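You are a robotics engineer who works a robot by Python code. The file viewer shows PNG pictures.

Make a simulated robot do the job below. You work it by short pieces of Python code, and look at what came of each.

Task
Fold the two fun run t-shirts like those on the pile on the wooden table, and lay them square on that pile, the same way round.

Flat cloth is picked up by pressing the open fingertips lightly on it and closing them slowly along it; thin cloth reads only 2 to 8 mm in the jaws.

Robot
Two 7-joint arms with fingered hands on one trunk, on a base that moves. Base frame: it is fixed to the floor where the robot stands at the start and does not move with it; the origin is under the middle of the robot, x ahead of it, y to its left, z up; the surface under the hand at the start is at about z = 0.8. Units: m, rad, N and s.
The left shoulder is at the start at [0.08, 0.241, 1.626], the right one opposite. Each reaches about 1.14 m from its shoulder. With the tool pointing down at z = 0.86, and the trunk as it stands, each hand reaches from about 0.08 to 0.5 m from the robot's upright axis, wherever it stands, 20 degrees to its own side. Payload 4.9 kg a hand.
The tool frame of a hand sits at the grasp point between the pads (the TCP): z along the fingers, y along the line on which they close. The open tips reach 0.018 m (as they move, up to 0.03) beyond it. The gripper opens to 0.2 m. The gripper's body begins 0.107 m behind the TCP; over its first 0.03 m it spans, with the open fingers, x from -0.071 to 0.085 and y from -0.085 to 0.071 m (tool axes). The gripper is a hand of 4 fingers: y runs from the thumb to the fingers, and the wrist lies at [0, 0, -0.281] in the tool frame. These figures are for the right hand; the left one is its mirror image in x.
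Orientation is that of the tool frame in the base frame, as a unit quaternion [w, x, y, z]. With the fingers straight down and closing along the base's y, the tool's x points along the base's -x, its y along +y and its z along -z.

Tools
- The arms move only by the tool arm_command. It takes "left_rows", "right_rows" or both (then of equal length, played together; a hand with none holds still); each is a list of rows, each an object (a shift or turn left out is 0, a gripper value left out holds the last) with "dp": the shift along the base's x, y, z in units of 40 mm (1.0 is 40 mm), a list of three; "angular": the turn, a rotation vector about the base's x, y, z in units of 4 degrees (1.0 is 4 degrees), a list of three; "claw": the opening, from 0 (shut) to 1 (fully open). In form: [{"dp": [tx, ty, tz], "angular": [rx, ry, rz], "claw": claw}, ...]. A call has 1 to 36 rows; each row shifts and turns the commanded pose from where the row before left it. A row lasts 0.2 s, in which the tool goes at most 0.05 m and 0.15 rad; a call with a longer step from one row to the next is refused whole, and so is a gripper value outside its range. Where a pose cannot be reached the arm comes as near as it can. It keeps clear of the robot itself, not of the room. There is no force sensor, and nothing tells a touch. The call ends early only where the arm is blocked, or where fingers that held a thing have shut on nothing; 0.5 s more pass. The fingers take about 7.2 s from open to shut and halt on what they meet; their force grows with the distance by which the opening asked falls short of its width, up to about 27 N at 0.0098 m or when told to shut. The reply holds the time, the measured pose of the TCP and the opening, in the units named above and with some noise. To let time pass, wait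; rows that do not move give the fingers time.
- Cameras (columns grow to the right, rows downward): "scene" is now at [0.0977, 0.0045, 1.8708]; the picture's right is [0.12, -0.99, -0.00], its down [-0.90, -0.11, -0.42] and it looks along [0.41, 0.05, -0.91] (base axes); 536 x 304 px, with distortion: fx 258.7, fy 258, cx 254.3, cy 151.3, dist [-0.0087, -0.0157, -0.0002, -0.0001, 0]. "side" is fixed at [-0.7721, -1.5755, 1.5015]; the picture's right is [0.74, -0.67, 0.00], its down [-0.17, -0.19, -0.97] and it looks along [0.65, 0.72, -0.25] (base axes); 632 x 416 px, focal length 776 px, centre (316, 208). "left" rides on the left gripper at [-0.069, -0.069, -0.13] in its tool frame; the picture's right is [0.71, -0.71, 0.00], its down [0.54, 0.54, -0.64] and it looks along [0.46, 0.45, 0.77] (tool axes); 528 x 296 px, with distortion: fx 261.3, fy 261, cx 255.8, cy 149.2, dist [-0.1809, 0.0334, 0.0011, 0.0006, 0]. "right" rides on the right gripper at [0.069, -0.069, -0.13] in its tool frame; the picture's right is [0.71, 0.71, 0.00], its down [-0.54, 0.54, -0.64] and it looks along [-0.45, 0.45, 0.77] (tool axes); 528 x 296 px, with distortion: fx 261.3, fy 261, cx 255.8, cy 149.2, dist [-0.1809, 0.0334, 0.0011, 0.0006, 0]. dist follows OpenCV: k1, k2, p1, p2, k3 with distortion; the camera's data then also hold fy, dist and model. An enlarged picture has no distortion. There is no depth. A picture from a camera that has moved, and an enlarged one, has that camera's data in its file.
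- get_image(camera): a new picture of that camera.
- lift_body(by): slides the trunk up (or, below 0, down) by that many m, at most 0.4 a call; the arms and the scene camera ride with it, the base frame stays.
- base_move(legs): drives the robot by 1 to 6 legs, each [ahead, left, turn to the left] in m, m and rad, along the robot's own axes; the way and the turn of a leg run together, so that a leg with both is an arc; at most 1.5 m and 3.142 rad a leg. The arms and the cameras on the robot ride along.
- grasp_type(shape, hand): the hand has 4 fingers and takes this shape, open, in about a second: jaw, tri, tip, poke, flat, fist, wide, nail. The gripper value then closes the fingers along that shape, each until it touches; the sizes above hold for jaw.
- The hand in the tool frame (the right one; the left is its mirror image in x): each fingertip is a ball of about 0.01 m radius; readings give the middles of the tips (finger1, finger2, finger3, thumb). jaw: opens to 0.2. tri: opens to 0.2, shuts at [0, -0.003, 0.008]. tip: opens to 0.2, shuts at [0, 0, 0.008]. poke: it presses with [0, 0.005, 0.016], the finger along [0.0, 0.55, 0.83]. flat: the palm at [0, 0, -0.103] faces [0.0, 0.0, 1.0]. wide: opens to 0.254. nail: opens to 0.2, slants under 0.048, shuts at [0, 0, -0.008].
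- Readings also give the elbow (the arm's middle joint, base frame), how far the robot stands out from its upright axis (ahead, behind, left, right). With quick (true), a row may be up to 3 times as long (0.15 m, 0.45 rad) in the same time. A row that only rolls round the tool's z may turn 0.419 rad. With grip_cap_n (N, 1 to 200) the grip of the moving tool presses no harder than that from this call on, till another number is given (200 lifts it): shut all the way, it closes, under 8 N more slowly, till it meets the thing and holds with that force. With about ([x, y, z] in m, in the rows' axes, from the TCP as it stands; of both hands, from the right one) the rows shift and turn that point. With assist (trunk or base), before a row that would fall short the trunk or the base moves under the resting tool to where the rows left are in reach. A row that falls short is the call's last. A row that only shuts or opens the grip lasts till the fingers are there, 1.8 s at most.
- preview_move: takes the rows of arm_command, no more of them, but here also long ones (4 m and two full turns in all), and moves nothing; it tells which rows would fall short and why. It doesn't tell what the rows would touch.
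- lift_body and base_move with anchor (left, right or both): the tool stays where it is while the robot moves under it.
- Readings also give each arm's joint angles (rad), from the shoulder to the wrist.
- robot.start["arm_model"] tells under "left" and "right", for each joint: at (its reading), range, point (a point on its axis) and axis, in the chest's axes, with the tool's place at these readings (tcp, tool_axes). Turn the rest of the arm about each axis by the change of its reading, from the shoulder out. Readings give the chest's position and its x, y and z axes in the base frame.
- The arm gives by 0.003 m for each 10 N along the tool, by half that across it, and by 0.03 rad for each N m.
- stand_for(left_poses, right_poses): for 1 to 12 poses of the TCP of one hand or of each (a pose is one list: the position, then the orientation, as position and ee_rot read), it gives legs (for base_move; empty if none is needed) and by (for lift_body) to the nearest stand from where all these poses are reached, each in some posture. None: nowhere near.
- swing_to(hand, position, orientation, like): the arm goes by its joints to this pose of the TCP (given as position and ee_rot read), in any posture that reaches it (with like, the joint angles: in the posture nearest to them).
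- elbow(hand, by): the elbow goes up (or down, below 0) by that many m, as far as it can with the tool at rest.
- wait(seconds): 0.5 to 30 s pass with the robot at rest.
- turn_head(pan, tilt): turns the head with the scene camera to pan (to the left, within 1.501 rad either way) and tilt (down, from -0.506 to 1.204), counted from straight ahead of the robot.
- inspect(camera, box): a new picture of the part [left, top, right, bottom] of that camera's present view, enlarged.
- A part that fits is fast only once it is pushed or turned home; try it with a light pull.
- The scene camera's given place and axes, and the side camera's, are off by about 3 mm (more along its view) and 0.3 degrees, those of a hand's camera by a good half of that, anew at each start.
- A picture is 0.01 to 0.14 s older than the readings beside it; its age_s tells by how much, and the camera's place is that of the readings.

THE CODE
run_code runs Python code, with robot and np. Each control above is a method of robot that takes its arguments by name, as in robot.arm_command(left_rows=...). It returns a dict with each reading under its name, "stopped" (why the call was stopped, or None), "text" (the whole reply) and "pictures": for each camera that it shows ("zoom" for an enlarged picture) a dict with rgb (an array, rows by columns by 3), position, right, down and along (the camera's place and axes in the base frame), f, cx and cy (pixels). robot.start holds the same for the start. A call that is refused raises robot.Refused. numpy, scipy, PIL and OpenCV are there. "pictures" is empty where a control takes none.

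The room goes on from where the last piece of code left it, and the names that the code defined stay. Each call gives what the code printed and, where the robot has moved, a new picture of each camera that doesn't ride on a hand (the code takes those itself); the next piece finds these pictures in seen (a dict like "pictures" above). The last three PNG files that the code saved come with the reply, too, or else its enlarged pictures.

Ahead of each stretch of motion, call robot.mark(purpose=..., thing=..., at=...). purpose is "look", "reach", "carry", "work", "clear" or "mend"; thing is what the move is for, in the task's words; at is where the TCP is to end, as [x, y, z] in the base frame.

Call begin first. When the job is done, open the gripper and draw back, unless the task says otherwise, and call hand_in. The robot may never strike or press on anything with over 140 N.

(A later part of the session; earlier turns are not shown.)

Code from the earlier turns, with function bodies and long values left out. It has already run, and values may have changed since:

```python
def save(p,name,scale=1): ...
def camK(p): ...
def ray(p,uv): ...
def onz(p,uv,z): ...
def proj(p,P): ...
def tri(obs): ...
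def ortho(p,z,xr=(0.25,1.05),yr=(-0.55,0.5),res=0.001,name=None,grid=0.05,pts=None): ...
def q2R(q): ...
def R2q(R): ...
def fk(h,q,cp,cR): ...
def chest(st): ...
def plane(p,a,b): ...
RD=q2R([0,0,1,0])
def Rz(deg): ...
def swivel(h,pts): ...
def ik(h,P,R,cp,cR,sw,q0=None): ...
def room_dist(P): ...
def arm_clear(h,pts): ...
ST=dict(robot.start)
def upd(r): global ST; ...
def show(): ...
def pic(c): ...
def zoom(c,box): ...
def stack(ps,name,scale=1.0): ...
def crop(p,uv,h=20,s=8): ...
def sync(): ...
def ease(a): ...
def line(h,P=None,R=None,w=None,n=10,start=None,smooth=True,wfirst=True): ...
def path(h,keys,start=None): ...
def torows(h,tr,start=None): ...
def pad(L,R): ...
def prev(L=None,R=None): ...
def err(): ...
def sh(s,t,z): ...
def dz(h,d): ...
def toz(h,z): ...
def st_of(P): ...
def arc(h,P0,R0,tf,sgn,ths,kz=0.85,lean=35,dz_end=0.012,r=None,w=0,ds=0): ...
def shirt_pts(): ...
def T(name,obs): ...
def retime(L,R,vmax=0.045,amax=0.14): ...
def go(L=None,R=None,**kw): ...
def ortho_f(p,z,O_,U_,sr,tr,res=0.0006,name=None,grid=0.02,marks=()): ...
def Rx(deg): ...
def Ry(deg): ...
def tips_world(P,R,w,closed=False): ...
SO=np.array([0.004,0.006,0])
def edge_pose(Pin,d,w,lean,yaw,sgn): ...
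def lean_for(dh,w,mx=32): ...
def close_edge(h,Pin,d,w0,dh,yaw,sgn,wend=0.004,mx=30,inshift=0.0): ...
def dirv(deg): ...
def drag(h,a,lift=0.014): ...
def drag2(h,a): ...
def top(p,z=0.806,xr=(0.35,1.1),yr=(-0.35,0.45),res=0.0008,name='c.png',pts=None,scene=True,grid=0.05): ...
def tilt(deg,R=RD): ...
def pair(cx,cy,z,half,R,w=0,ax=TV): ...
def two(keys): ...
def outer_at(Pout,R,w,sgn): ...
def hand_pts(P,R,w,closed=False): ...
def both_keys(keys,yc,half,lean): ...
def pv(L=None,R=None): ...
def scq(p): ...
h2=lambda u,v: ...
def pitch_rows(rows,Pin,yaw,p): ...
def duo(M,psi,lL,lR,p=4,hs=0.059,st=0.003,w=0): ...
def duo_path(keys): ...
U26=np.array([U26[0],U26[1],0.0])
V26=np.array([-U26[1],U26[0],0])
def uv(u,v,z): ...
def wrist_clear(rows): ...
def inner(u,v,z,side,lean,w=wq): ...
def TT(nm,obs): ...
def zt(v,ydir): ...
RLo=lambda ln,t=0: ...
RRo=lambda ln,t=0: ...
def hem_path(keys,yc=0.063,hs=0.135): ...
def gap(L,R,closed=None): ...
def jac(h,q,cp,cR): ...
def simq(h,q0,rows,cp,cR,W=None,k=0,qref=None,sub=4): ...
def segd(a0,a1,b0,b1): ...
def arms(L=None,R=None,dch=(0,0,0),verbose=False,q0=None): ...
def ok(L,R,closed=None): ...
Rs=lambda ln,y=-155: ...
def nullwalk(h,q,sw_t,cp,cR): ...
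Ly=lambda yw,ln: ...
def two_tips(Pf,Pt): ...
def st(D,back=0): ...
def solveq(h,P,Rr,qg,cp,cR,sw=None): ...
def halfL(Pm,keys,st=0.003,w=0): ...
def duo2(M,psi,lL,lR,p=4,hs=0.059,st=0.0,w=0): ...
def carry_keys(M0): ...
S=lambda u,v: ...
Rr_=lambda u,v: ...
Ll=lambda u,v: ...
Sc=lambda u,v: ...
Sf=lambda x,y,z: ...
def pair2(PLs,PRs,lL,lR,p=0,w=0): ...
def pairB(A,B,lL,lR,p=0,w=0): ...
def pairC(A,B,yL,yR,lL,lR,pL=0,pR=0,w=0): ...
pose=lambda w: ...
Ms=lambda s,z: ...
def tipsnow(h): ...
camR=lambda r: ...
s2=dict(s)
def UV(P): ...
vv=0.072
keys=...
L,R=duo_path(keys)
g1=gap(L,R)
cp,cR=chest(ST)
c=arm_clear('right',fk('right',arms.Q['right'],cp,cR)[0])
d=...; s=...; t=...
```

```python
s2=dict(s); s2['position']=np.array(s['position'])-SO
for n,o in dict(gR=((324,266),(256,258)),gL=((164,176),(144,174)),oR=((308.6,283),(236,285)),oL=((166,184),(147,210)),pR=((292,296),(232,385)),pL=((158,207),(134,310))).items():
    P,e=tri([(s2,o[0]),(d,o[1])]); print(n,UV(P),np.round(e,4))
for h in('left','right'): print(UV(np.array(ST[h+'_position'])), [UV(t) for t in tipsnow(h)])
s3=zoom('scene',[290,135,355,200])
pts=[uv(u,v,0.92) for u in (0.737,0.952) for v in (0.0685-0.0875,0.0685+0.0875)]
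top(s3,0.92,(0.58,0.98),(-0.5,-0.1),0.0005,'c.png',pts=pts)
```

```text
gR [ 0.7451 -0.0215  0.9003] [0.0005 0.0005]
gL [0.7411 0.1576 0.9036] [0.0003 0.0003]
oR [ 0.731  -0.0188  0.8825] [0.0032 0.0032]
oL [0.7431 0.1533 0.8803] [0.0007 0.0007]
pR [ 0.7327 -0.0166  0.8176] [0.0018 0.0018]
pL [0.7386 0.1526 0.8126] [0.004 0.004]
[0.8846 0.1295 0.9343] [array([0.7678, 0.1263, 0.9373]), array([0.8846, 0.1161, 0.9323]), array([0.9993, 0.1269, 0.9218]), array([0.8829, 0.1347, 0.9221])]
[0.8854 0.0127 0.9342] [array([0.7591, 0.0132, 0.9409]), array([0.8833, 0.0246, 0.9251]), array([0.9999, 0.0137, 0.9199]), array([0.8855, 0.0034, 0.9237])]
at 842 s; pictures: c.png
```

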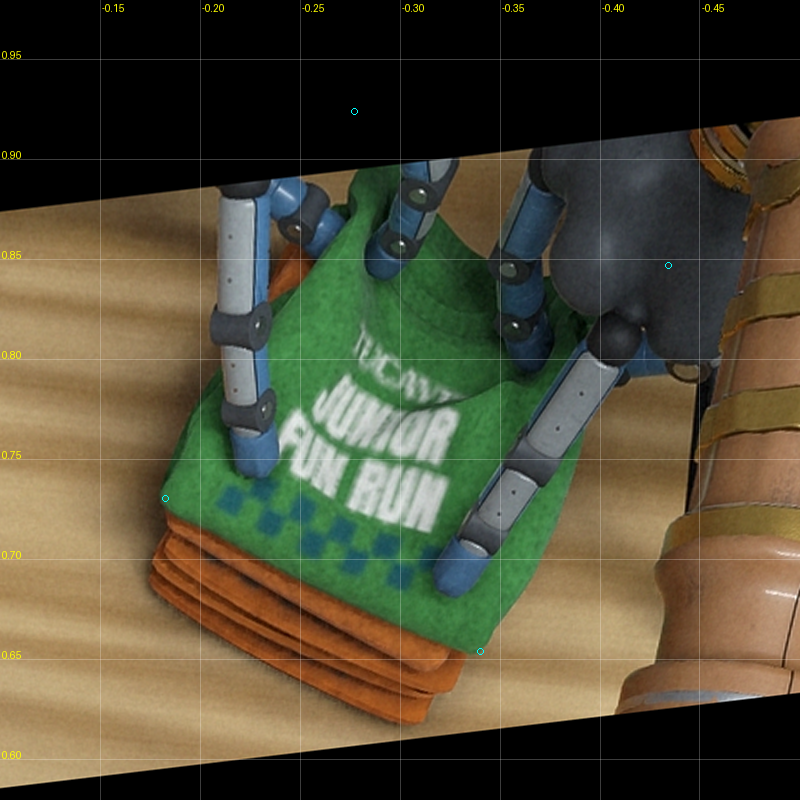

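```python
keys=[(2,duo2(uv(0.884,0.07,0.931),-26,30,4,4,0.060,w=0.005)),(9,duo2(uv(0.884,0.07,0.931),-26,27,1,4,0.078,w=0.042))]
L,R=duo_path(keys)
g1=gap(L,R,True); t=pv(L,R); print(t); arms(L,R)
cp,cR=chest(ST); c=arm_clear('right',fk('right',arms.Q['right'],cp,cR)[0]); print(c)
if g1 and t.startswith('every') and min(c)>0.026:
    robot.mark(purpose='clear',thing='green fun run t-shirt',at=[float(x) for x in R[-1][0]])
    go(L,R); show()
    for h in('left','right'): print(UV(np.array(ST[h+'_position'])), [UV(t) for t in tipsnow(h)])
    a=pic('left');b=pic('right');s=zoom('scene',[270,125,370,200]);d=zoom('side',[360,190,490,290])
    stack([a,b,s,d],'a.png',1.4)
```

```text
hand gap 0.017 at 2 walls/shelf [0.551 0.08  0.023]
every row is in reach
  left arm clr [0.196 0.085 0.295] sw 4..5 end 5 q end [-0.45  0.67 -0.11  0.62  0.56 -1.35 -1.62] elb [0.596 0.039 1.338] jmargin 0.54 (j4)
  right arm clr [0.677 0.184 0.031] sw 1..1 end 1 q end [ 0.33  0.1  -0.14  1.55  0.05 -1.7  -1.31] elb [ 0.4   -0.326  1.223] jmargin 0.30 (j6)
  arm-arm 0.079 at 0
[0.677, 0.186, 0.031]
left [ 0.8612 -0.2544  0.93  ] w 0.0438 zax [-0.25 -0.38 -0.89] q [-0.44  0.64 -0.11  0.67  0.55 -1.36 -1.61] elb [0.589, 0.044, 1.33] sw 5 clr [0.197, 0.088, 0.303]
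right [ 0.7926 -0.3944  0.9299] w 0.0438 zax [-0.05  0.05 -1.  ] q [ 0.33  0.09 -0.14  1.56  0.05 -1.71 -1.3 ] elb [0.397, -0.325, 1.222] sw 1 clr [0.677, 0.19, 0.031]
t 847.2 base [0.2387, -0.0621, -0.001] chest [0.2462, -0.0655, 1.664]
[0.8856 0.1489 0.93  ] [array([0.7425, 0.1542, 0.9493]), array([0.8864, 0.1183, 0.9371]), array([1.0312, 0.154 , 0.9307]), array([0.8844, 0.1729, 0.9086])]
[ 0.8853 -0.007   0.9299] [array([ 0.749 , -0.0068,  0.9445]), array([0.8854, 0.0243, 0.9226]), array([ 1.0322, -0.008 ,  0.9325]), array([ 0.8839, -0.0379,  0.921 ])]
at 847 s; pictures: scene, side, a.png
```

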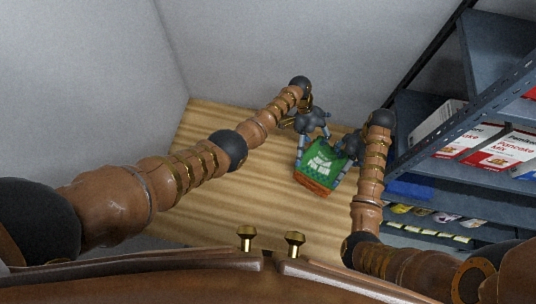

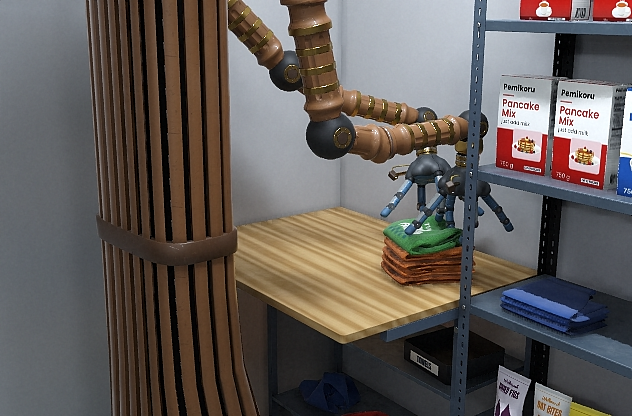

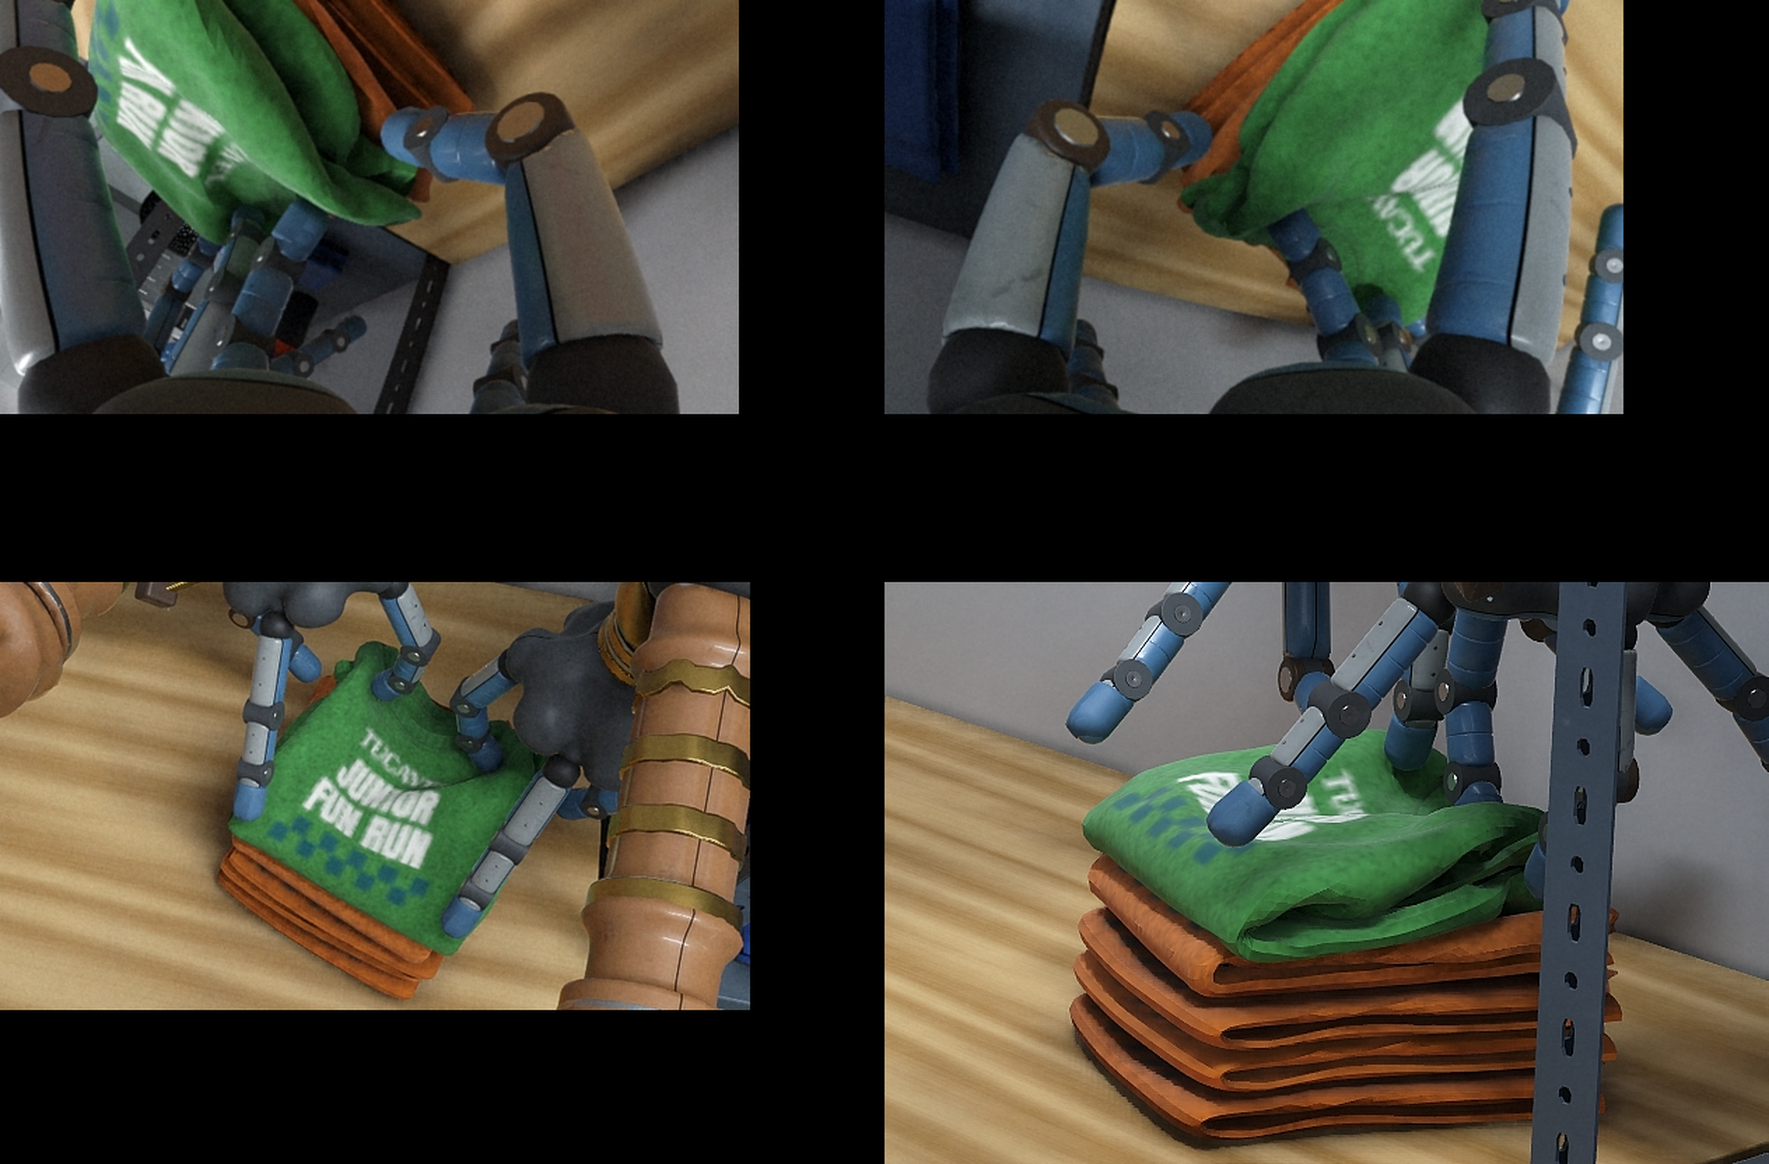

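```python
def fpose(h,F,lean,p=4,w=0.042,psi=-26):
    Q=Rz(psi); Rr=Q*Ry(p)*(Rz(-180) if h=='left' else Rz(0))*RD*Rx(-lean)
    return (np.array(F)-Rr.apply([0,0.01+w/2,0.008]),Rr,w)
kL=[(2,)+fpose('left',uv(0.886,0.126,0.933),24),(6,)+fpose('left',uv(0.886,0.150,0.931),20),(9,)+fpose('left',uv(0.884,0.160,0.975),20,3)]
kR=[(2,)+fpose('right',uv(0.886,0.016,0.925),-1),(6,)+fpose('right',uv(0.886,-0.009,0.924),-7),(9,)+fpose('right',uv(0.878,-0.012,0.972),-7,2)]
L=path('left',kL);R=path('right',kR)
g1=gap(L,R); t=pv(L,R); print(t); arms(L,R)
for r in R: print(np.round([d.min() for d in room_dist(hand_pts(*r,False))],3), hand_pts(*r,False)[np.argmin(room_dist(hand_pts(*r,False))[2])].round(3))
```

```text
hand gap 0.050 at 0 walls/shelf [0.519 0.032 0.001]
every row is in reach
  left arm clr [0.197 0.081 0.297] sw 5..7 end 6 q end [-0.39  0.59 -0.16  0.9   0.44 -1.51 -1.52] elb [0.577 0.064 1.314] jmargin 0.50 (j6)
  right arm clr [0.677 0.18  0.032] sw 1..1 end 1 q end [ 0.33  0.07 -0.15  1.7  -0.1  -1.84 -1.33] elb [ 0.389 -0.322  1.221] jmargin 0.17 (j6)
  arm-arm 0.104 at 0
[0.752 0.116 0.033] [ 0.772 -0.453  1.042]
[0.755 0.116 0.03 ] [ 0.773 -0.456  1.044]
[0.758 0.116 0.027] [ 0.768 -0.458  0.982]
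[0.762 0.118 0.02 ] [ 0.918 -0.478  0.937]
[0.767 0.121 0.014] [ 0.915 -0.484  0.938]
[0.767 0.123 0.012] [ 0.912 -0.486  0.938]
[0.766 0.127 0.012] [ 0.909 -0.486  0.953]
[0.766 0.131 0.012] [ 0.905 -0.486  0.978]
[0.765 0.133 0.012] [ 0.903 -0.485  0.992]
at 847 s; pictures: scene, side
```

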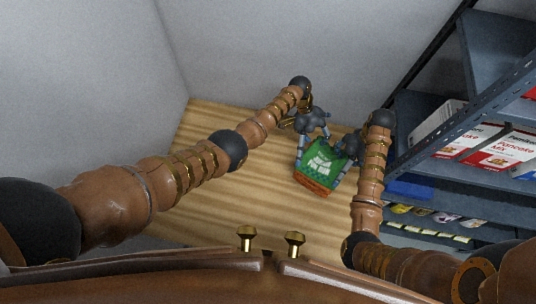

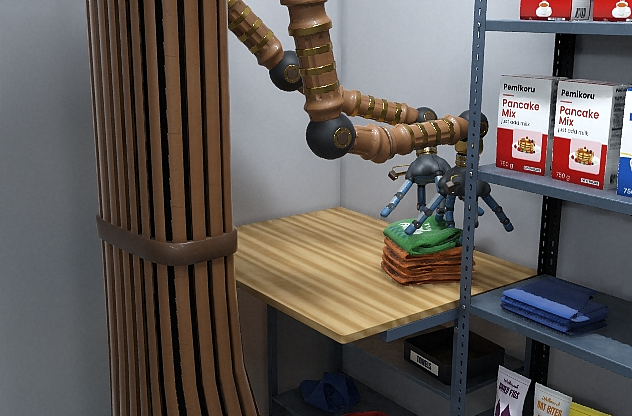

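```python
kR=[(2,)+fpose('right',uv(0.886,0.016,0.925),-1,psi=-24),(6,)+fpose('right',uv(0.886,-0.008,0.924),-8,psi=-20),(9,)+fpose('right',uv(0.878,-0.009,0.972),-7,2,psi=-19)]
L=path('left',kL);R=path('right',kR)
g1=gap(L,R); t=pv(L,R); print(t); arms(L,R)
camc=[room_dist(r[0]+r[1].apply([0.069,-0.069,-0.13]))[2][0] for r in R]; print(np.round(camc,3))
cp,cR=chest(ST); c=arm_clear('right',fk('right',arms.Q['right'],cp,cR)[0]); print(c)
if g1 and t.startswith('every') and min(c)>0.026 and min(camc)>0.03:
    robot.mark(purpose='work',thing='green fun run t-shirt',at=[float(x) for x in R[-1][0]])
    go(L,R); show()
    for h in('left','right'): print(UV(np.array(ST[h+'_position'])), [UV(t) for t in tipsnow(h)])
    a=pic('left');b=pic('right');s=zoom('scene',[270,125,370,200]);d=zoom('side',[360,190,490,290])
    stack([a,b,s,d],'a.png',1.4)
```

```text
hand gap 0.050 at 0 walls/shelf [0.519 0.032 0.003]
every row is in reach
  left arm clr [0.197 0.081 0.297] sw 5..7 end 6 q end [-0.39  0.59 -0.16  0.9   0.44 -1.51 -1.52] elb [0.577 0.064 1.314] jmargin 0.50 (j6)
  right arm clr [0.677 0.178 0.032] sw 1..1 end 1 q end [ 0.33  0.07 -0.16  1.7  -0.11 -1.82 -1.44] elb [ 0.389 -0.322  1.221] jmargin 0.18 (j6)
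  arm-arm 0.104 at 0
[0.045 0.041 0.038 0.034 0.03  0.03  0.029 0.029 0.029]
[0.677, 0.197, 0.046]
at 847 s; pictures: scene, side
```

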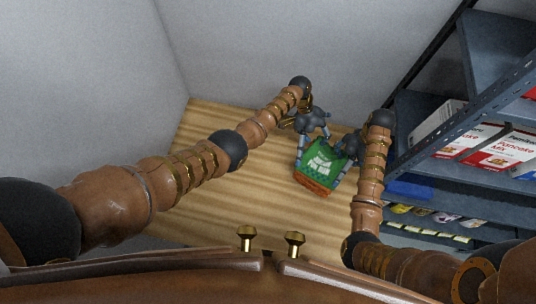

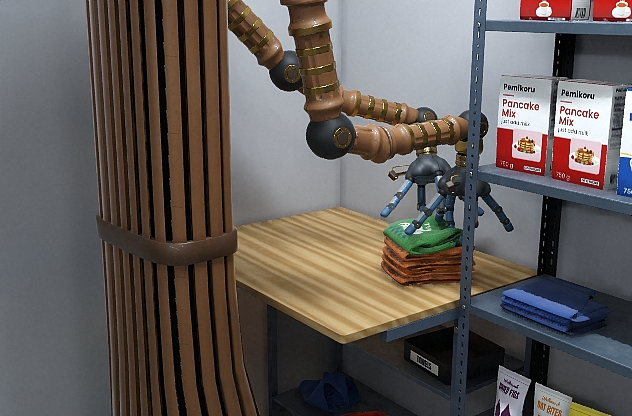

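```python
sd=seen['side']
for px in [(477,165),(477,181),(470,296),(470,310)]:
    c0,v0=ray(sd,px); k=np.dot(np.array([0.692,-0.499])-c0[:2],v0[:2])/np.dot(v0[:2],v0[:2]); print(px,(c0+k*v0).round(3))
kL=[(2,)+fpose('left',uv(0.886,0.126,0.933),24),(6,)+fpose('left',uv(0.886,0.149,0.931),20),(9,)+fpose('left',uv(0.880,0.158,0.975),20,3)]
kR=[(2,)+fpose('right',uv(0.886,0.017,0.925),-3,psi=-25),(6,)+fpose('right',uv(0.886,-0.004,0.924),-11,psi=-23),(9,)+fpose('right',uv(0.874,0.0,0.972),-8,2,psi=-22)]
L=path('left',kL);R=path('right',kR)
g1=gap(L,R); t=pv(L,R); print(t); arms(L,R)
camc=[room_dist(r[0]+r[1].apply([0.069,-0.069,-0.13]))[2][0] for r in R]; print(np.round(camc,3))
for r in R: print(np.round([d.min() for d in room_dist(hand_pts(*r,False))],3), hand_pts(*r,False)[np.argmin(room_dist(hand_pts(*r,False))[2])].round(3))
```

```text
(477, 165) [ 0.698 -0.508  1.144]
(477, 181) [ 0.7   -0.509  1.106]
(470, 296) [ 0.698 -0.508  0.818]
(470, 310) [ 0.699 -0.509  0.782]
hand gap 0.048 at 0 walls/shelf [0.519 0.034 0.011]
every row is in reach
  left arm clr [0.197 0.081 0.297] sw 5..7 end 6 q end [-0.39  0.57 -0.16  0.92  0.44 -1.52 -1.52] elb [0.573 0.065 1.31 ] jmargin 0.49 (j6)
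  right arm clr [0.677 0.172 0.036] sw 1..2 end 1 q end [ 0.32  0.07 -0.18  1.7  -0.12 -1.84 -1.36] elb [ 0.39  -0.32   1.221] jmargin 0.17 (j6)
  arm-arm 0.101 at 0
[0.048 0.048 0.048 0.045 0.043 0.045 0.044 0.045 0.046]
[0.75  0.115 0.034] [ 0.774 -0.451  1.043]
[0.75  0.113 0.034] [ 0.772 -0.452  0.982]
[0.75  0.113 0.031] [ 0.772 -0.455  0.985]
[0.753 0.114 0.026] [ 0.772 -0.46   0.988]
[0.755 0.115 0.022] [ 0.77  -0.463  0.99 ]
[0.754 0.117 0.022] [ 0.769 -0.464  0.993]
[0.753 0.12  0.023] [ 0.765 -0.462  1.004]
[0.751 0.125 0.025] [ 0.76  -0.459  1.025]
[0.75  0.127 0.027] [ 0.758 -0.458  1.037]
at 847 s; pictures: scene, side
```

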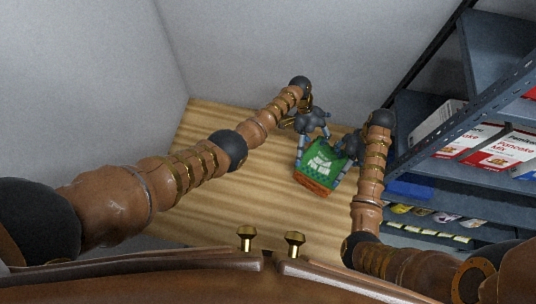

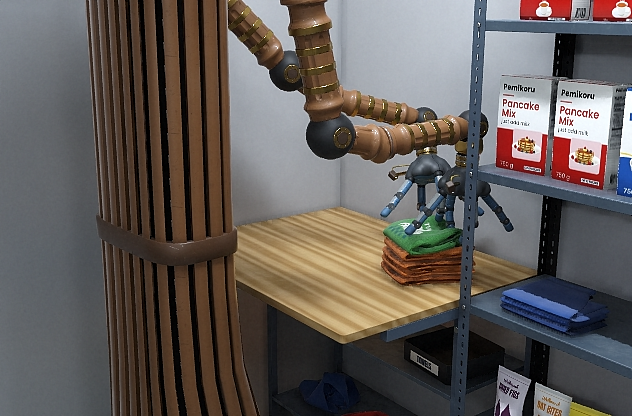

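```python
robot.mark(purpose='work',thing='green fun run t-shirt',at=[float(x) for x in R[-1][0]])
go(L,R); show()
for h in('left','right'): print(UV(np.array(ST[h+'_position'])), [UV(t) for t in tipsnow(h)])
a=pic('left');b=pic('right');s=zoom('scene',[270,125,370,200]);d=zoom('side',[360,190,490,290])
stack([a,b,s,d],'a.png',1.4)
```

```text
left [ 0.8751 -0.2142  0.9715] w 0.0435 zax [-0.19 -0.28 -0.94] q [-0.39  0.55 -0.17  0.96  0.44 -1.53 -1.51] elb [0.567, 0.069, 1.305] sw 6 clr [0.197, 0.093, 0.315]
right [ 0.7763 -0.4107  0.9834] w 0.0438 zax [-0.09 -0.11 -0.99] q [ 0.31  0.06 -0.17  1.71 -0.12 -1.84 -1.35] elb [0.387, -0.319, 1.22] sw 1 clr [0.677, 0.199, 0.061]
t 849.7 base [0.2388, -0.0621, -0.001] chest [0.2464, -0.0655, 1.664]
[0.8804 0.1911 0.9715] [array([0.7371, 0.1951, 0.9891]), array([0.881 , 0.1599, 0.9748]), array([1.0261, 0.195 , 0.9751]), array([0.8798, 0.2176, 0.9532])]
[ 0.8778 -0.0288  0.9834] [array([ 0.734 , -0.0358,  0.9997]), array([8.758e-01, 9.000e-04, 9.712e-01]), array([ 1.0241, -0.0173,  0.9906]), array([ 0.8792, -0.0608,  0.9795])]
at 850 s; pictures: scene, side, a.png
```

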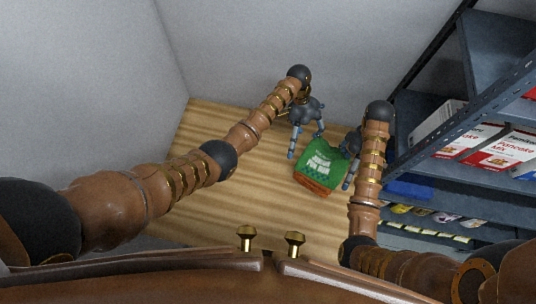

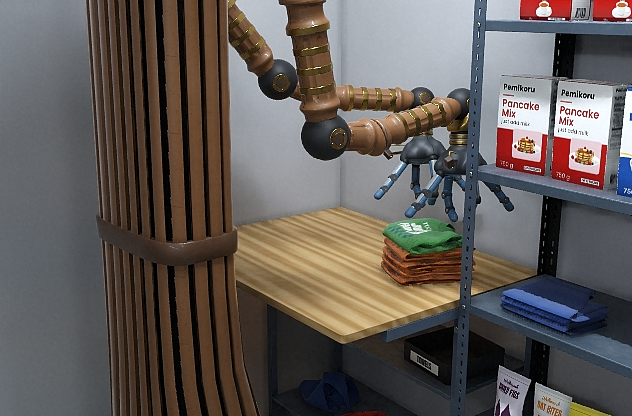

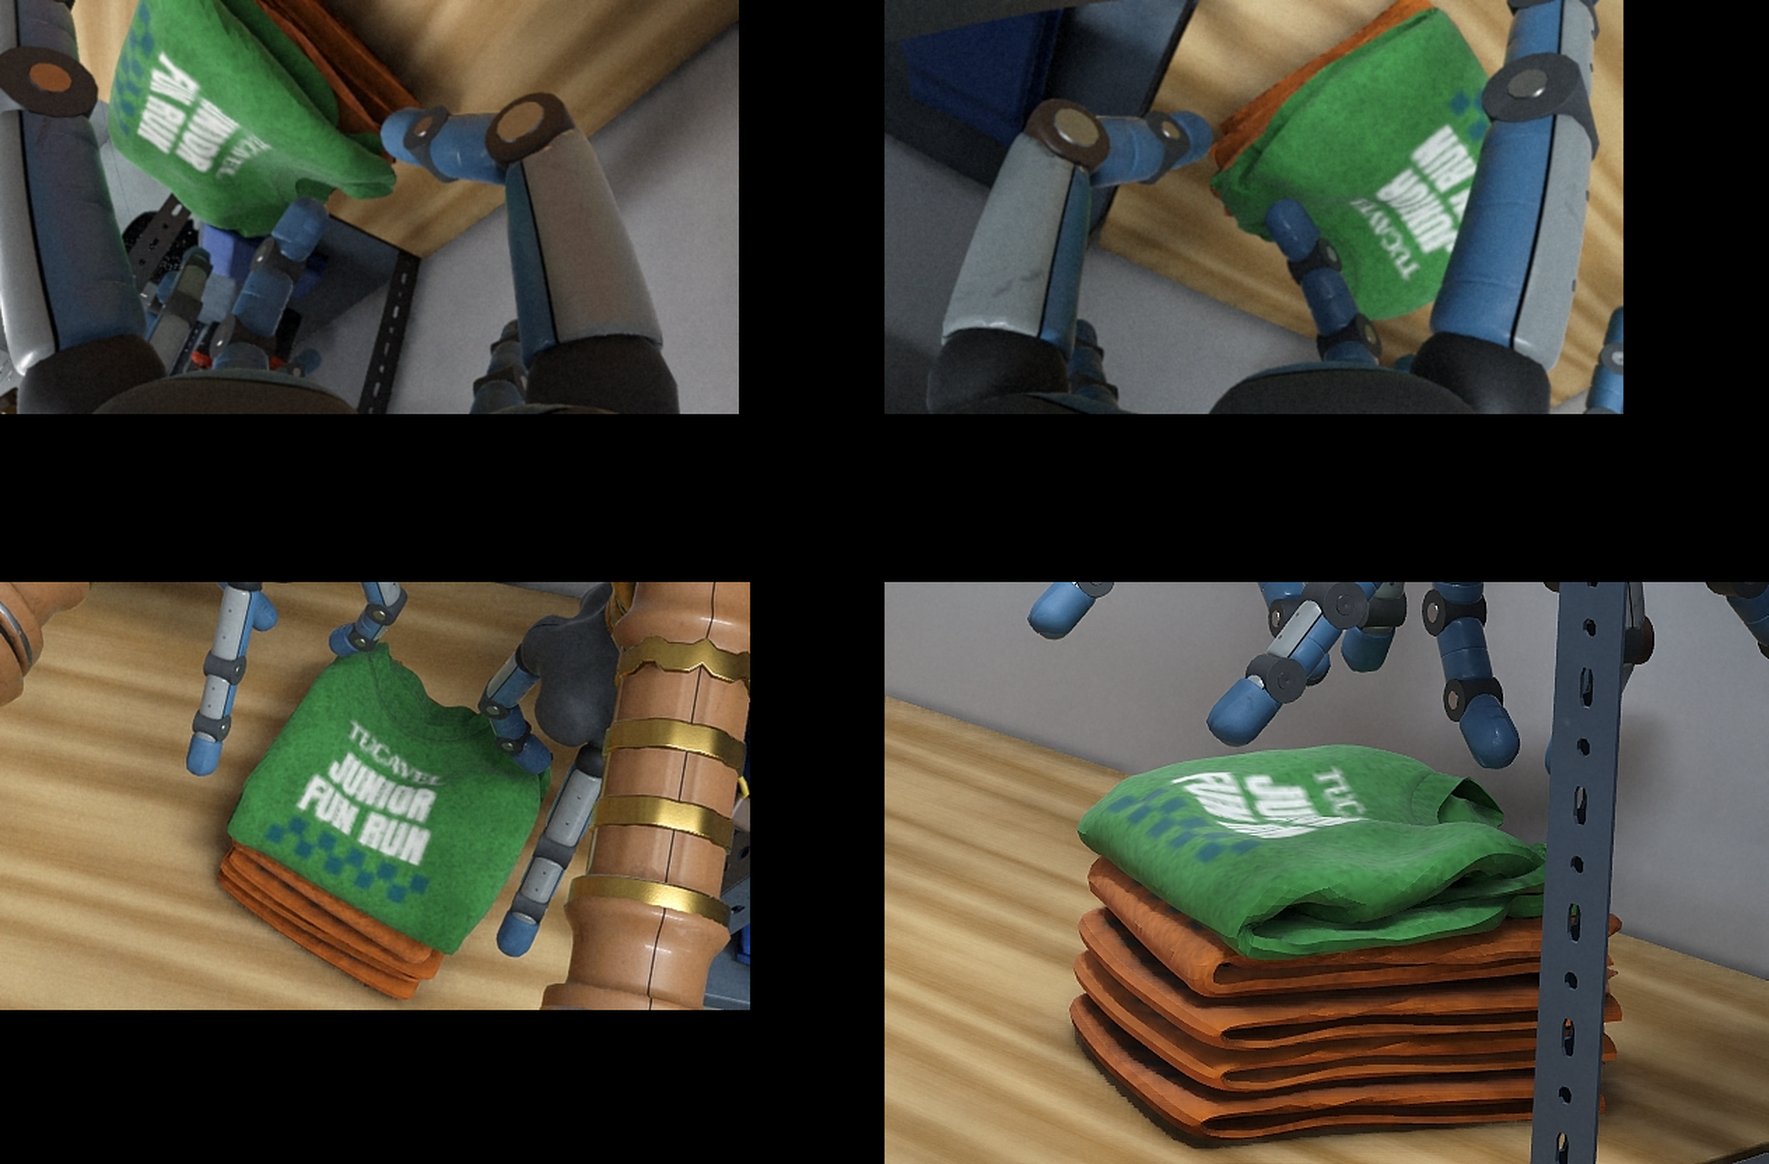

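```python
d=zoom('side',[375,205,480,290]); s=zoom('scene',[285,130,360,200])
a=zoom('left',[60,0,330,190]); b=zoom('right',[210,0,460,240])
stack([a,b,s,d],'a.png',1.5)
pts=[uv(u,v,0.92) for u in (0.737,0.952) for v in (0.0685-0.0875,0.0685+0.0875)]
top(s,0.92,(0.58,0.98),(-0.5,-0.1),0.0005,'c.png',pts=pts)
```

```text
at 850 s; pictures: a.png, c.png
```

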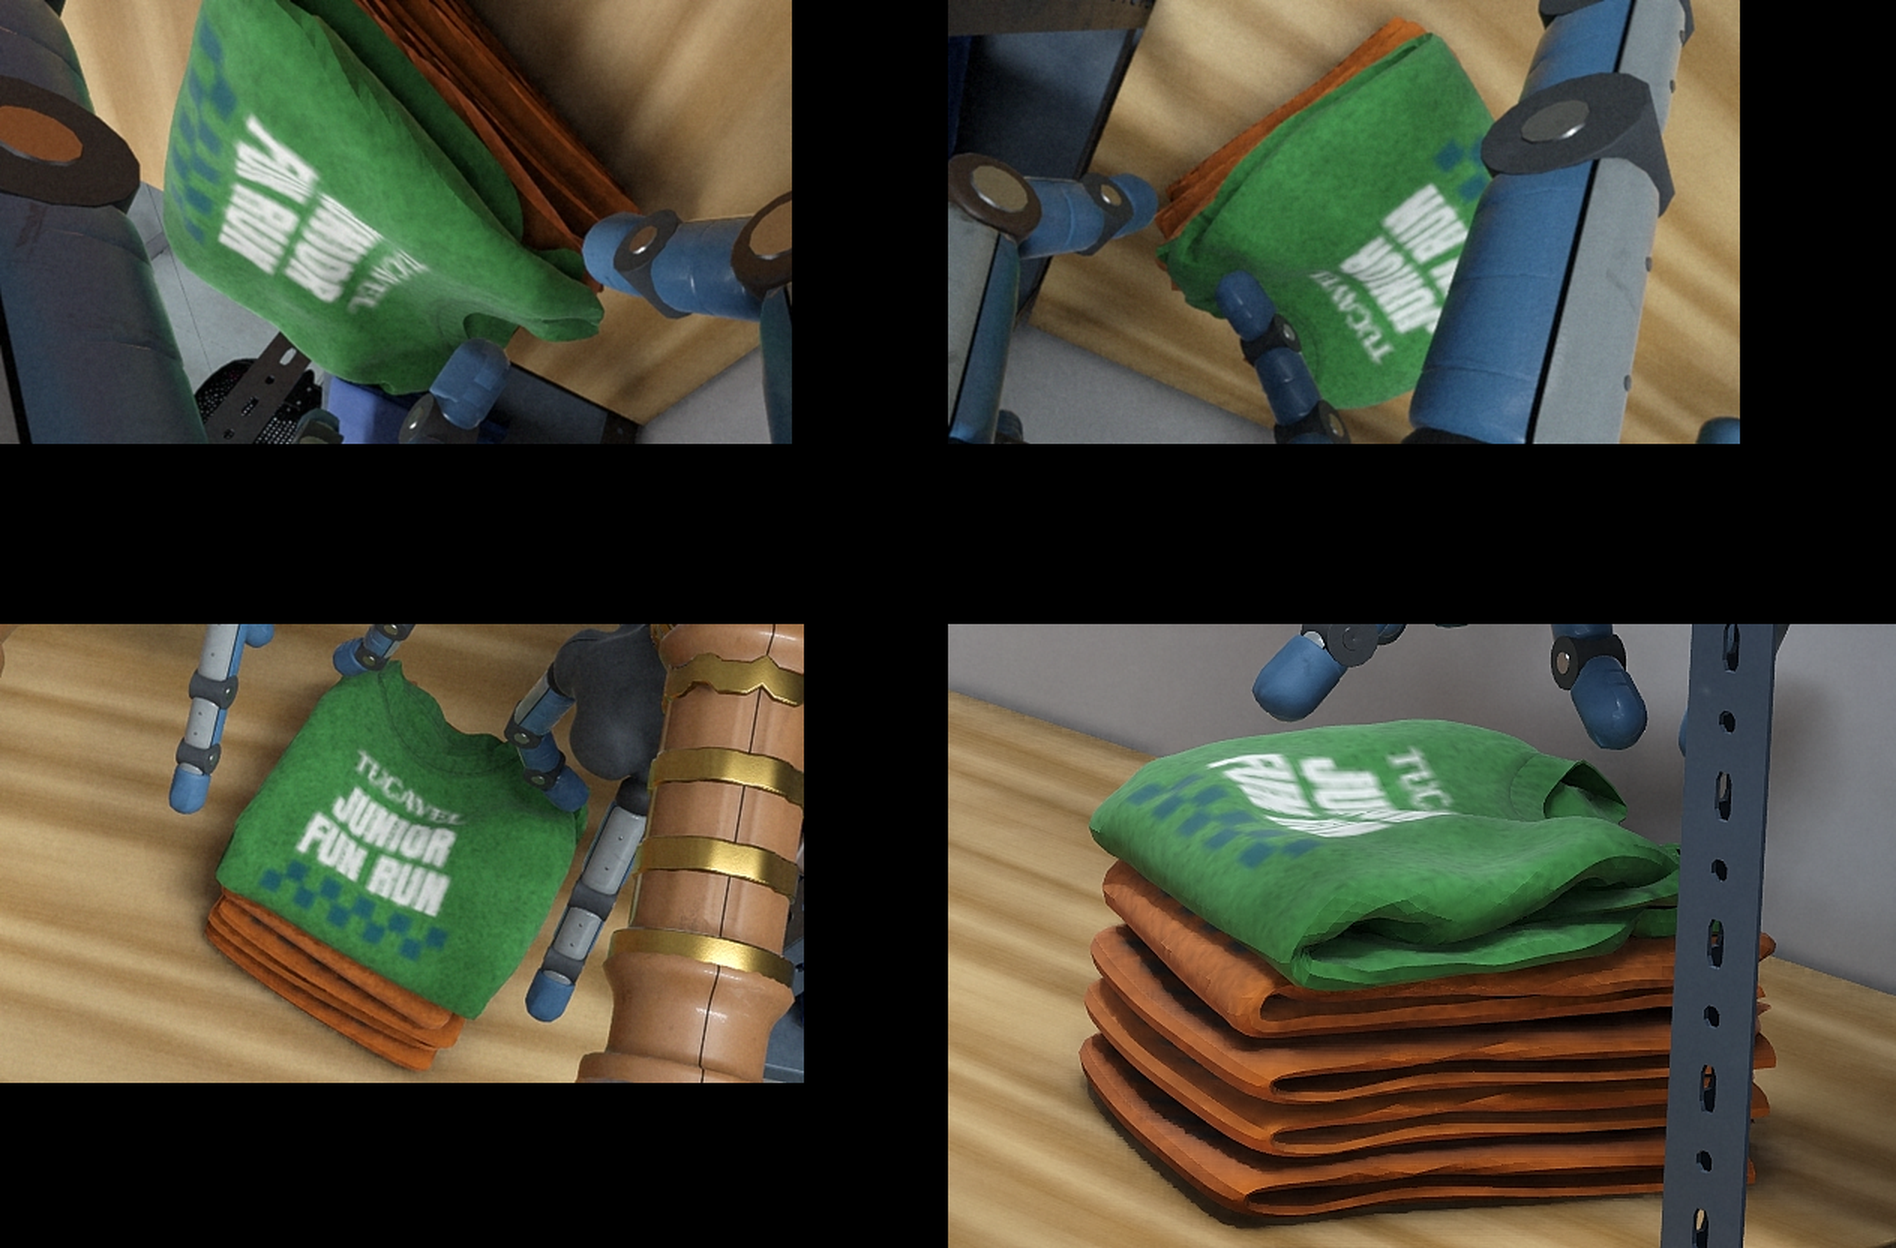

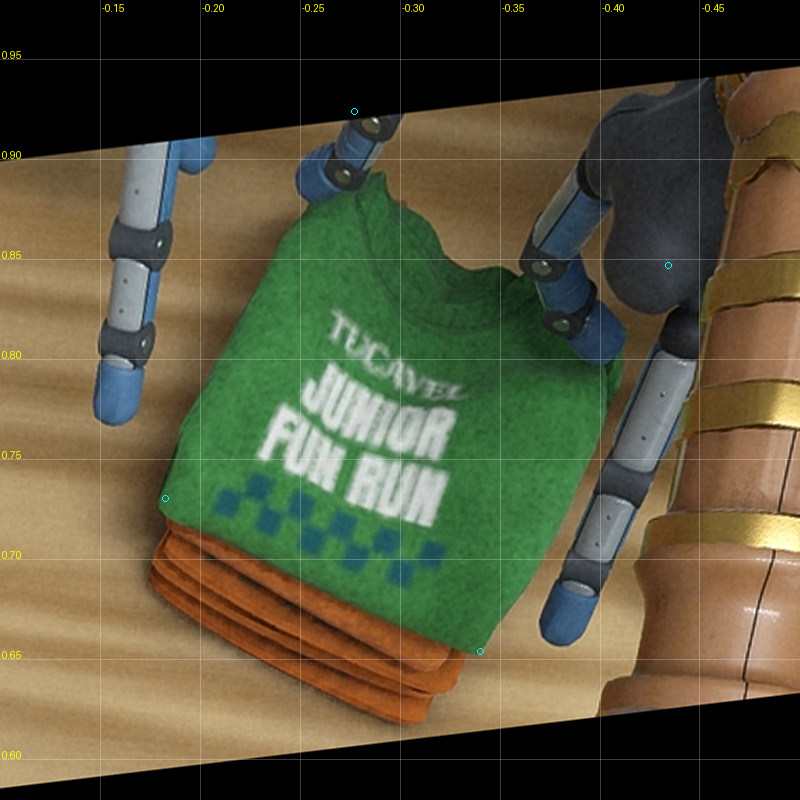

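```python
s2=dict(s); s2['position']=np.array(s['position'])-SO
for n,o in dict(T=((240,85),(315,83)),F=((198,146),(175,91)),chkR=((292,209),(238,149)),chkL=((181,172),(126,114)),collarL=((265,25),(448,117))).items():
    P,e=tri([(s2,o[0]),(d,o[1])]); print(n,UV(P),np.round(e,4))
# side-view points on the right edge plane v=-0.018 and the left edge plane v=0.15
def onv(p,px,v):
    c0,v0=ray(p,px); k=(v-c0@V26)/(v0@V26); return UV(c0+k*v0)
f=lambda x,y:((x-948)/1.5,(y-624)/1.5)
for n,px in dict(g_top1=f(1370,890),g_top2=f(1450,905),g_top3=f(1600,845),g_top4=f(1660,862),g_bot1=f(1370,988),g_bot3=f(1600,955),o_top=f(1300,990),o_bot=f(1300,1035),p3top=f(1300,1062),p3bot=f(1300,1103)).items(): print(n,onv(d,px,-0.016))
for n,px in dict(l1=f(1150,760),l2=f(1300,728),l3=f(1430,720),l4=f(1530,748)).items(): print(n,onv(d,px,0.145))
```

```text
T [0.8523 0.1204 0.9327] [0.0012 0.0012]
F [0.7722 0.1249 0.9338] [0.0007 0.0007]
chkR [0.7664 0.0235 0.9296] [0. 0.]
chkL [0.7449 0.1265 0.9226] [0.0013 0.0013]
collarL [0.9407 0.131  0.9033] [0.0004 0.0004]
g_top1 [ 0.7741 -0.016   0.925 ]
g_top2 [ 0.8045 -0.016   0.917 ]
g_top3 [ 0.8607 -0.016   0.9341]
g_top4 [ 0.8841 -0.016   0.9259]
g_bot1 [ 0.7754 -0.016   0.8893]
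g_bot3 [ 0.8626 -0.016   0.8936]
o_top [ 0.7491 -0.016   0.8909]
o_bot [ 0.7497 -0.016   0.8745]
p3top [ 0.75   -0.016   0.8646]
p3bot [ 0.7505 -0.016   0.8496]
l1 [0.7557 0.145  0.9296]
l2 [0.8154 0.145  0.9374]
l3 [0.8681 0.145  0.9365]
l4 [0.9097 0.145  0.9223]
at 850 s; pictures: none, as the robot has not moved
```

```python
kL=[(3,)+fpose('left',uv(0.842,0.132,0.952),20,3),(6,)+fpose('left',uv(0.846,0.134,0.929),20,3),(9,)+fpose('left',uv(0.862,0.146,0.928),20,3),(12,)+fpose('left',uv(0.858,0.156,0.975),20,2)]
kR=[(3,)+fpose('right',uv(0.844,0.010,0.950),-7,2,psi=-24),(6,)+fpose('right',uv(0.848,0.008,0.921),-8,2,psi=-24),(9,)+fpose('right',uv(0.864,-0.003,0.920),-10,2,psi=-23),(12,)+fpose('right',uv(0.856,0.002,0.972),-7,1,psi=-22)]
L=path('left',kL);R=path('right',kR)
g1=gap(L,R); t=pv(L,R); print(t); b1=arms(L,R)
camc=[room_dist(r[0]+r[1].apply([0.069,-0.069,-0.13]))[2][0] for r in R]; print(np.round(camc,3))
if g1 and b1 and t.startswith('every') and min(camc)>0.035:
    robot.mark(purpose='work',thing='green fun run t-shirt',at=[float(x) for x in R[-1][0]])
    go(L,R); show()
    d=zoom('side',[375,205,480,290]); s=zoom('scene',[285,130,360,200])
    a=zoom('left',[60,0,330,190]); b=zoom('right',[210,0,460,240])
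    stack([a,b,s,d],'a.png',1.5)
```

```text
hand gap 0.057 at 3 walls/shelf [0.513 0.048 0.019]
every row is in reach
  left arm clr [0.197 0.1   0.303] sw 5..6 end 5 q end [-0.38  0.49 -0.17  1.06  0.43 -1.55 -1.5 ] elb [0.547 0.079 1.289] jmargin 0.46 (j6)
  right arm clr [0.677 0.203 0.064] sw 0..1 end 0 q end [ 0.31  0.02 -0.17  1.76 -0.11 -1.82 -1.36] elb [ 0.368 -0.313  1.218] jmargin 0.18 (j6)
  arm-arm 0.095 at 3
[0.051 0.061 0.067 0.067 0.067 0.066 0.062 0.056 0.053 0.052 0.052 0.052]
left [ 0.8548 -0.2062  0.9717] w 0.0435 zax [-0.18 -0.29 -0.94] q [-0.4   0.48 -0.14  1.09  0.4  -1.57 -1.5 ] elb [0.541, 0.079, 1.285] sw 4 clr [0.196, 0.119, 0.322]
right [ 0.7599 -0.4012  0.9824] w 0.0438 zax [-0.07 -0.11 -0.99] q [ 0.3   0.01 -0.17  1.77 -0.12 -1.83 -1.35] elb [0.366, -0.312, 1.217] sw 0 clr [0.676, 0.222, 0.067]
t 852.6 base [0.2387, -0.0621, -0.001] chest [0.2456, -0.065, 1.6634]
at 853 s; pictures: scene, side, a.png
```

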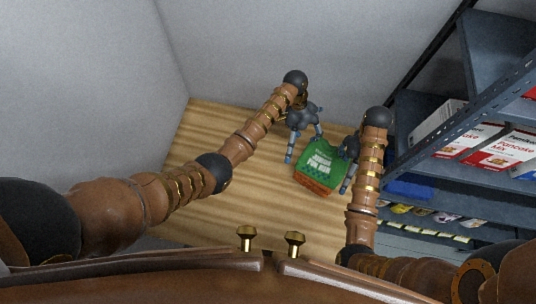

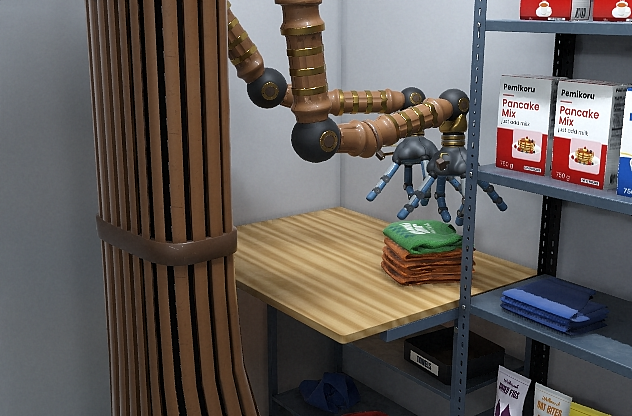

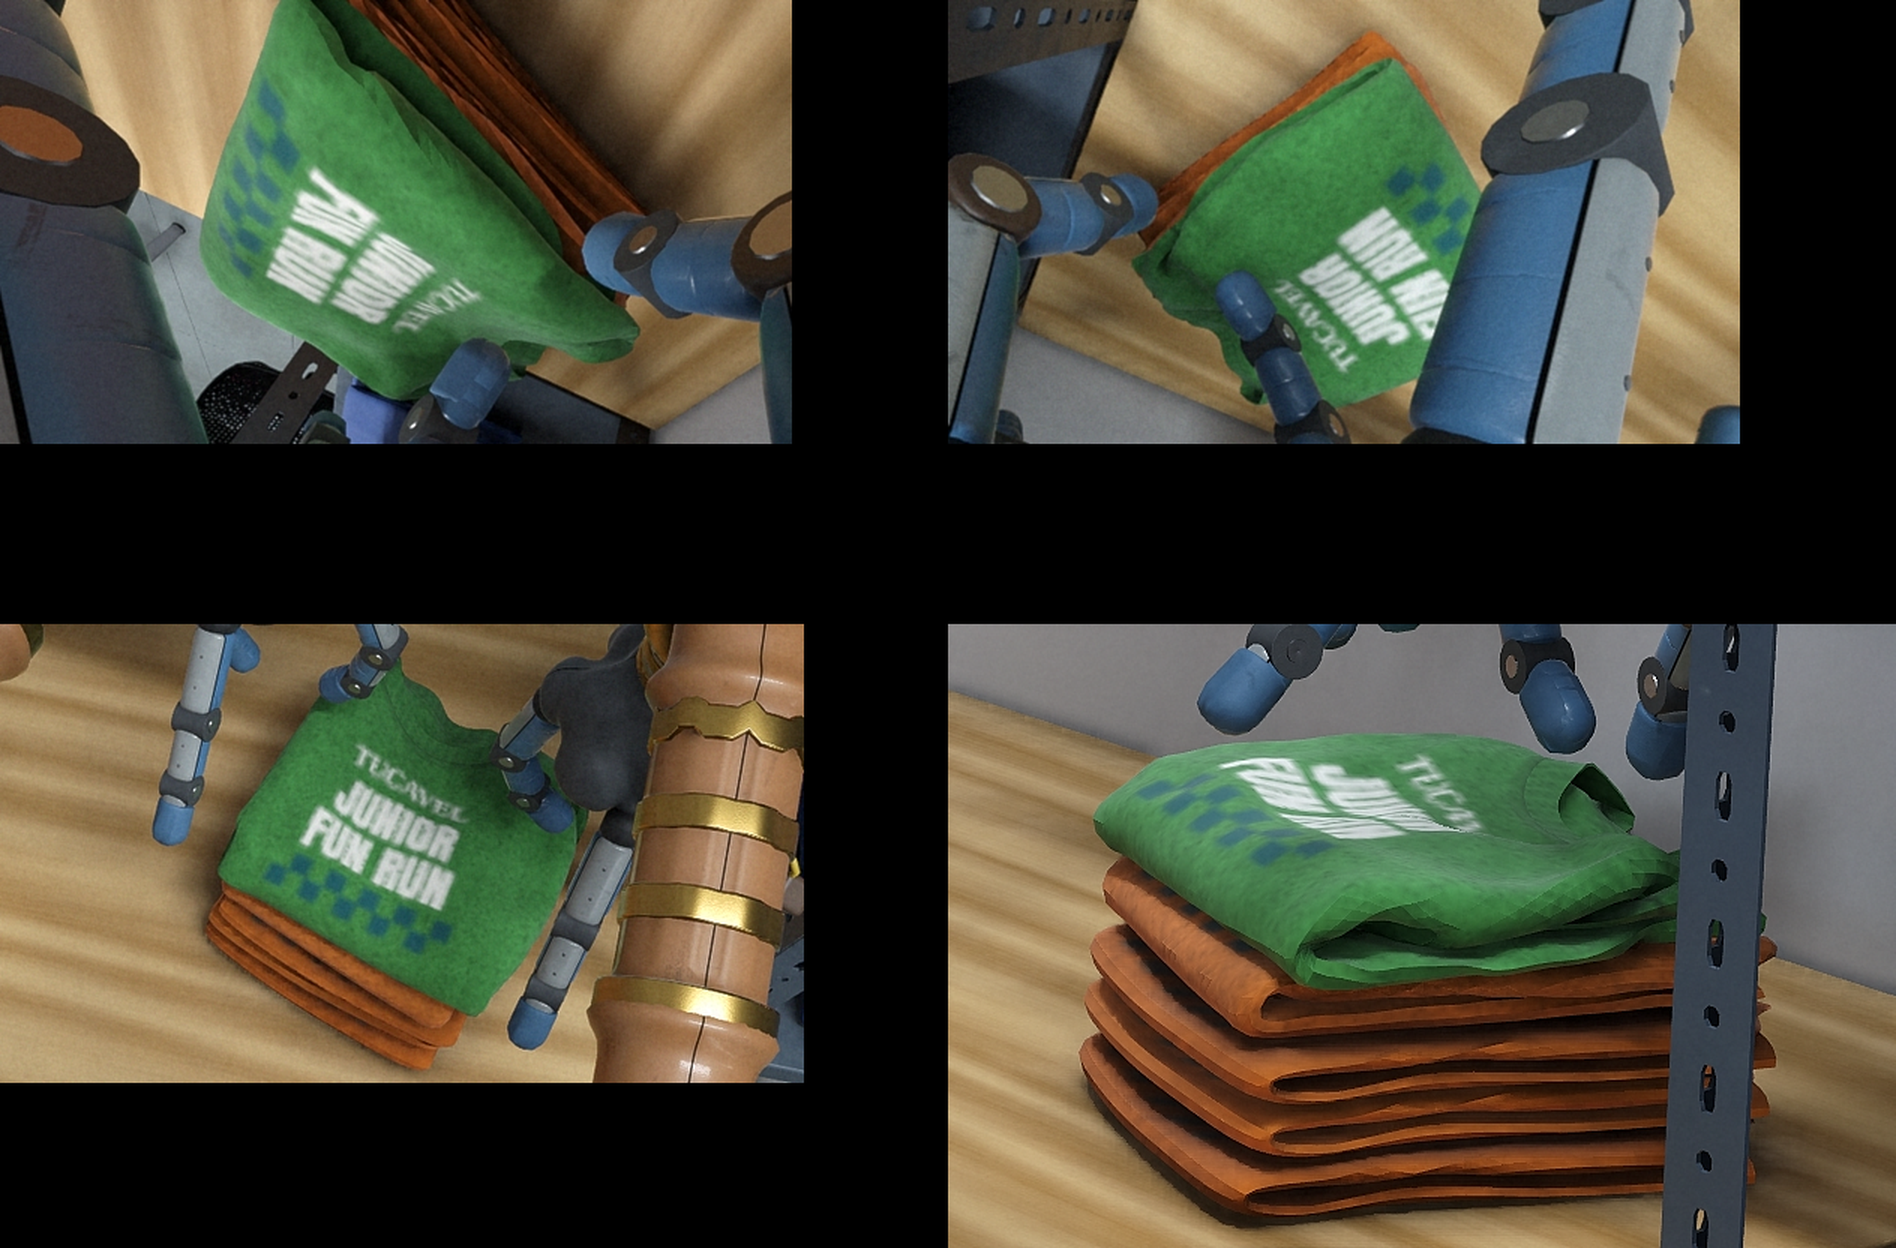

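```python
def hp(h,P,psi,lean,p,w):
    return (np.array(P,float),Rz(psi)*Ry(p)*(Rz(-180) if h=='left' else Rz(0))*RD*Rx(-lean),w)
kL=[(5,)+hp('left',[0.78,-0.09,1.02],-18,18,-2,0.06),(14,)+hp('left',[0.62,0.13,1.04],-2,10,-8,0.09)]
kR=[(5,)+hp('right',[0.69,-0.34,1.03],-16,-2,-4,0.06),(14,)+hp('right',[0.54,-0.20,1.04],-2,5,-10,0.09)]
L=path('left',kL);R=path('right',kR)
good=ok(L,R); print(good)
camc=[room_dist(r[0]+r[1].apply([0.069,-0.069,-0.13]))[2][0] for r in R]; print(np.round(camc,3))
print(min(tips_world(*l,False)[:,2].min() for l in L),min(tips_world(*r,False)[:,2].min() for r in R))
```

```text
hand gap 0.083 at 0 walls/shelf [0.202 0.063 0.021]
every row is in reach
  left arm clr [0.195 0.122 0.329] sw -0..4 end 4 q end [-0.13 -0.42  0.1   2.27  0.21 -1.71 -1.52] elb [0.176 0.202 1.239] jmargin 0.23 (j6)
  right arm clr [0.606 0.227 0.067] sw -22..0 end -22 q end [ 0.13 -0.66 -0.3   2.38 -0.11 -1.56 -1.47] elb [ 0.078 -0.259  1.287] jmargin 0.16 (j6)
  arm-arm 0.131 at 0
True
[0.055 0.065 0.082 0.103 0.124 0.142 0.166 0.192 0.218 0.244 0.267 0.285
 0.298 0.302]
0.9552246582851893 0.9756577742042338
at 853 s; pictures: scene, side
```

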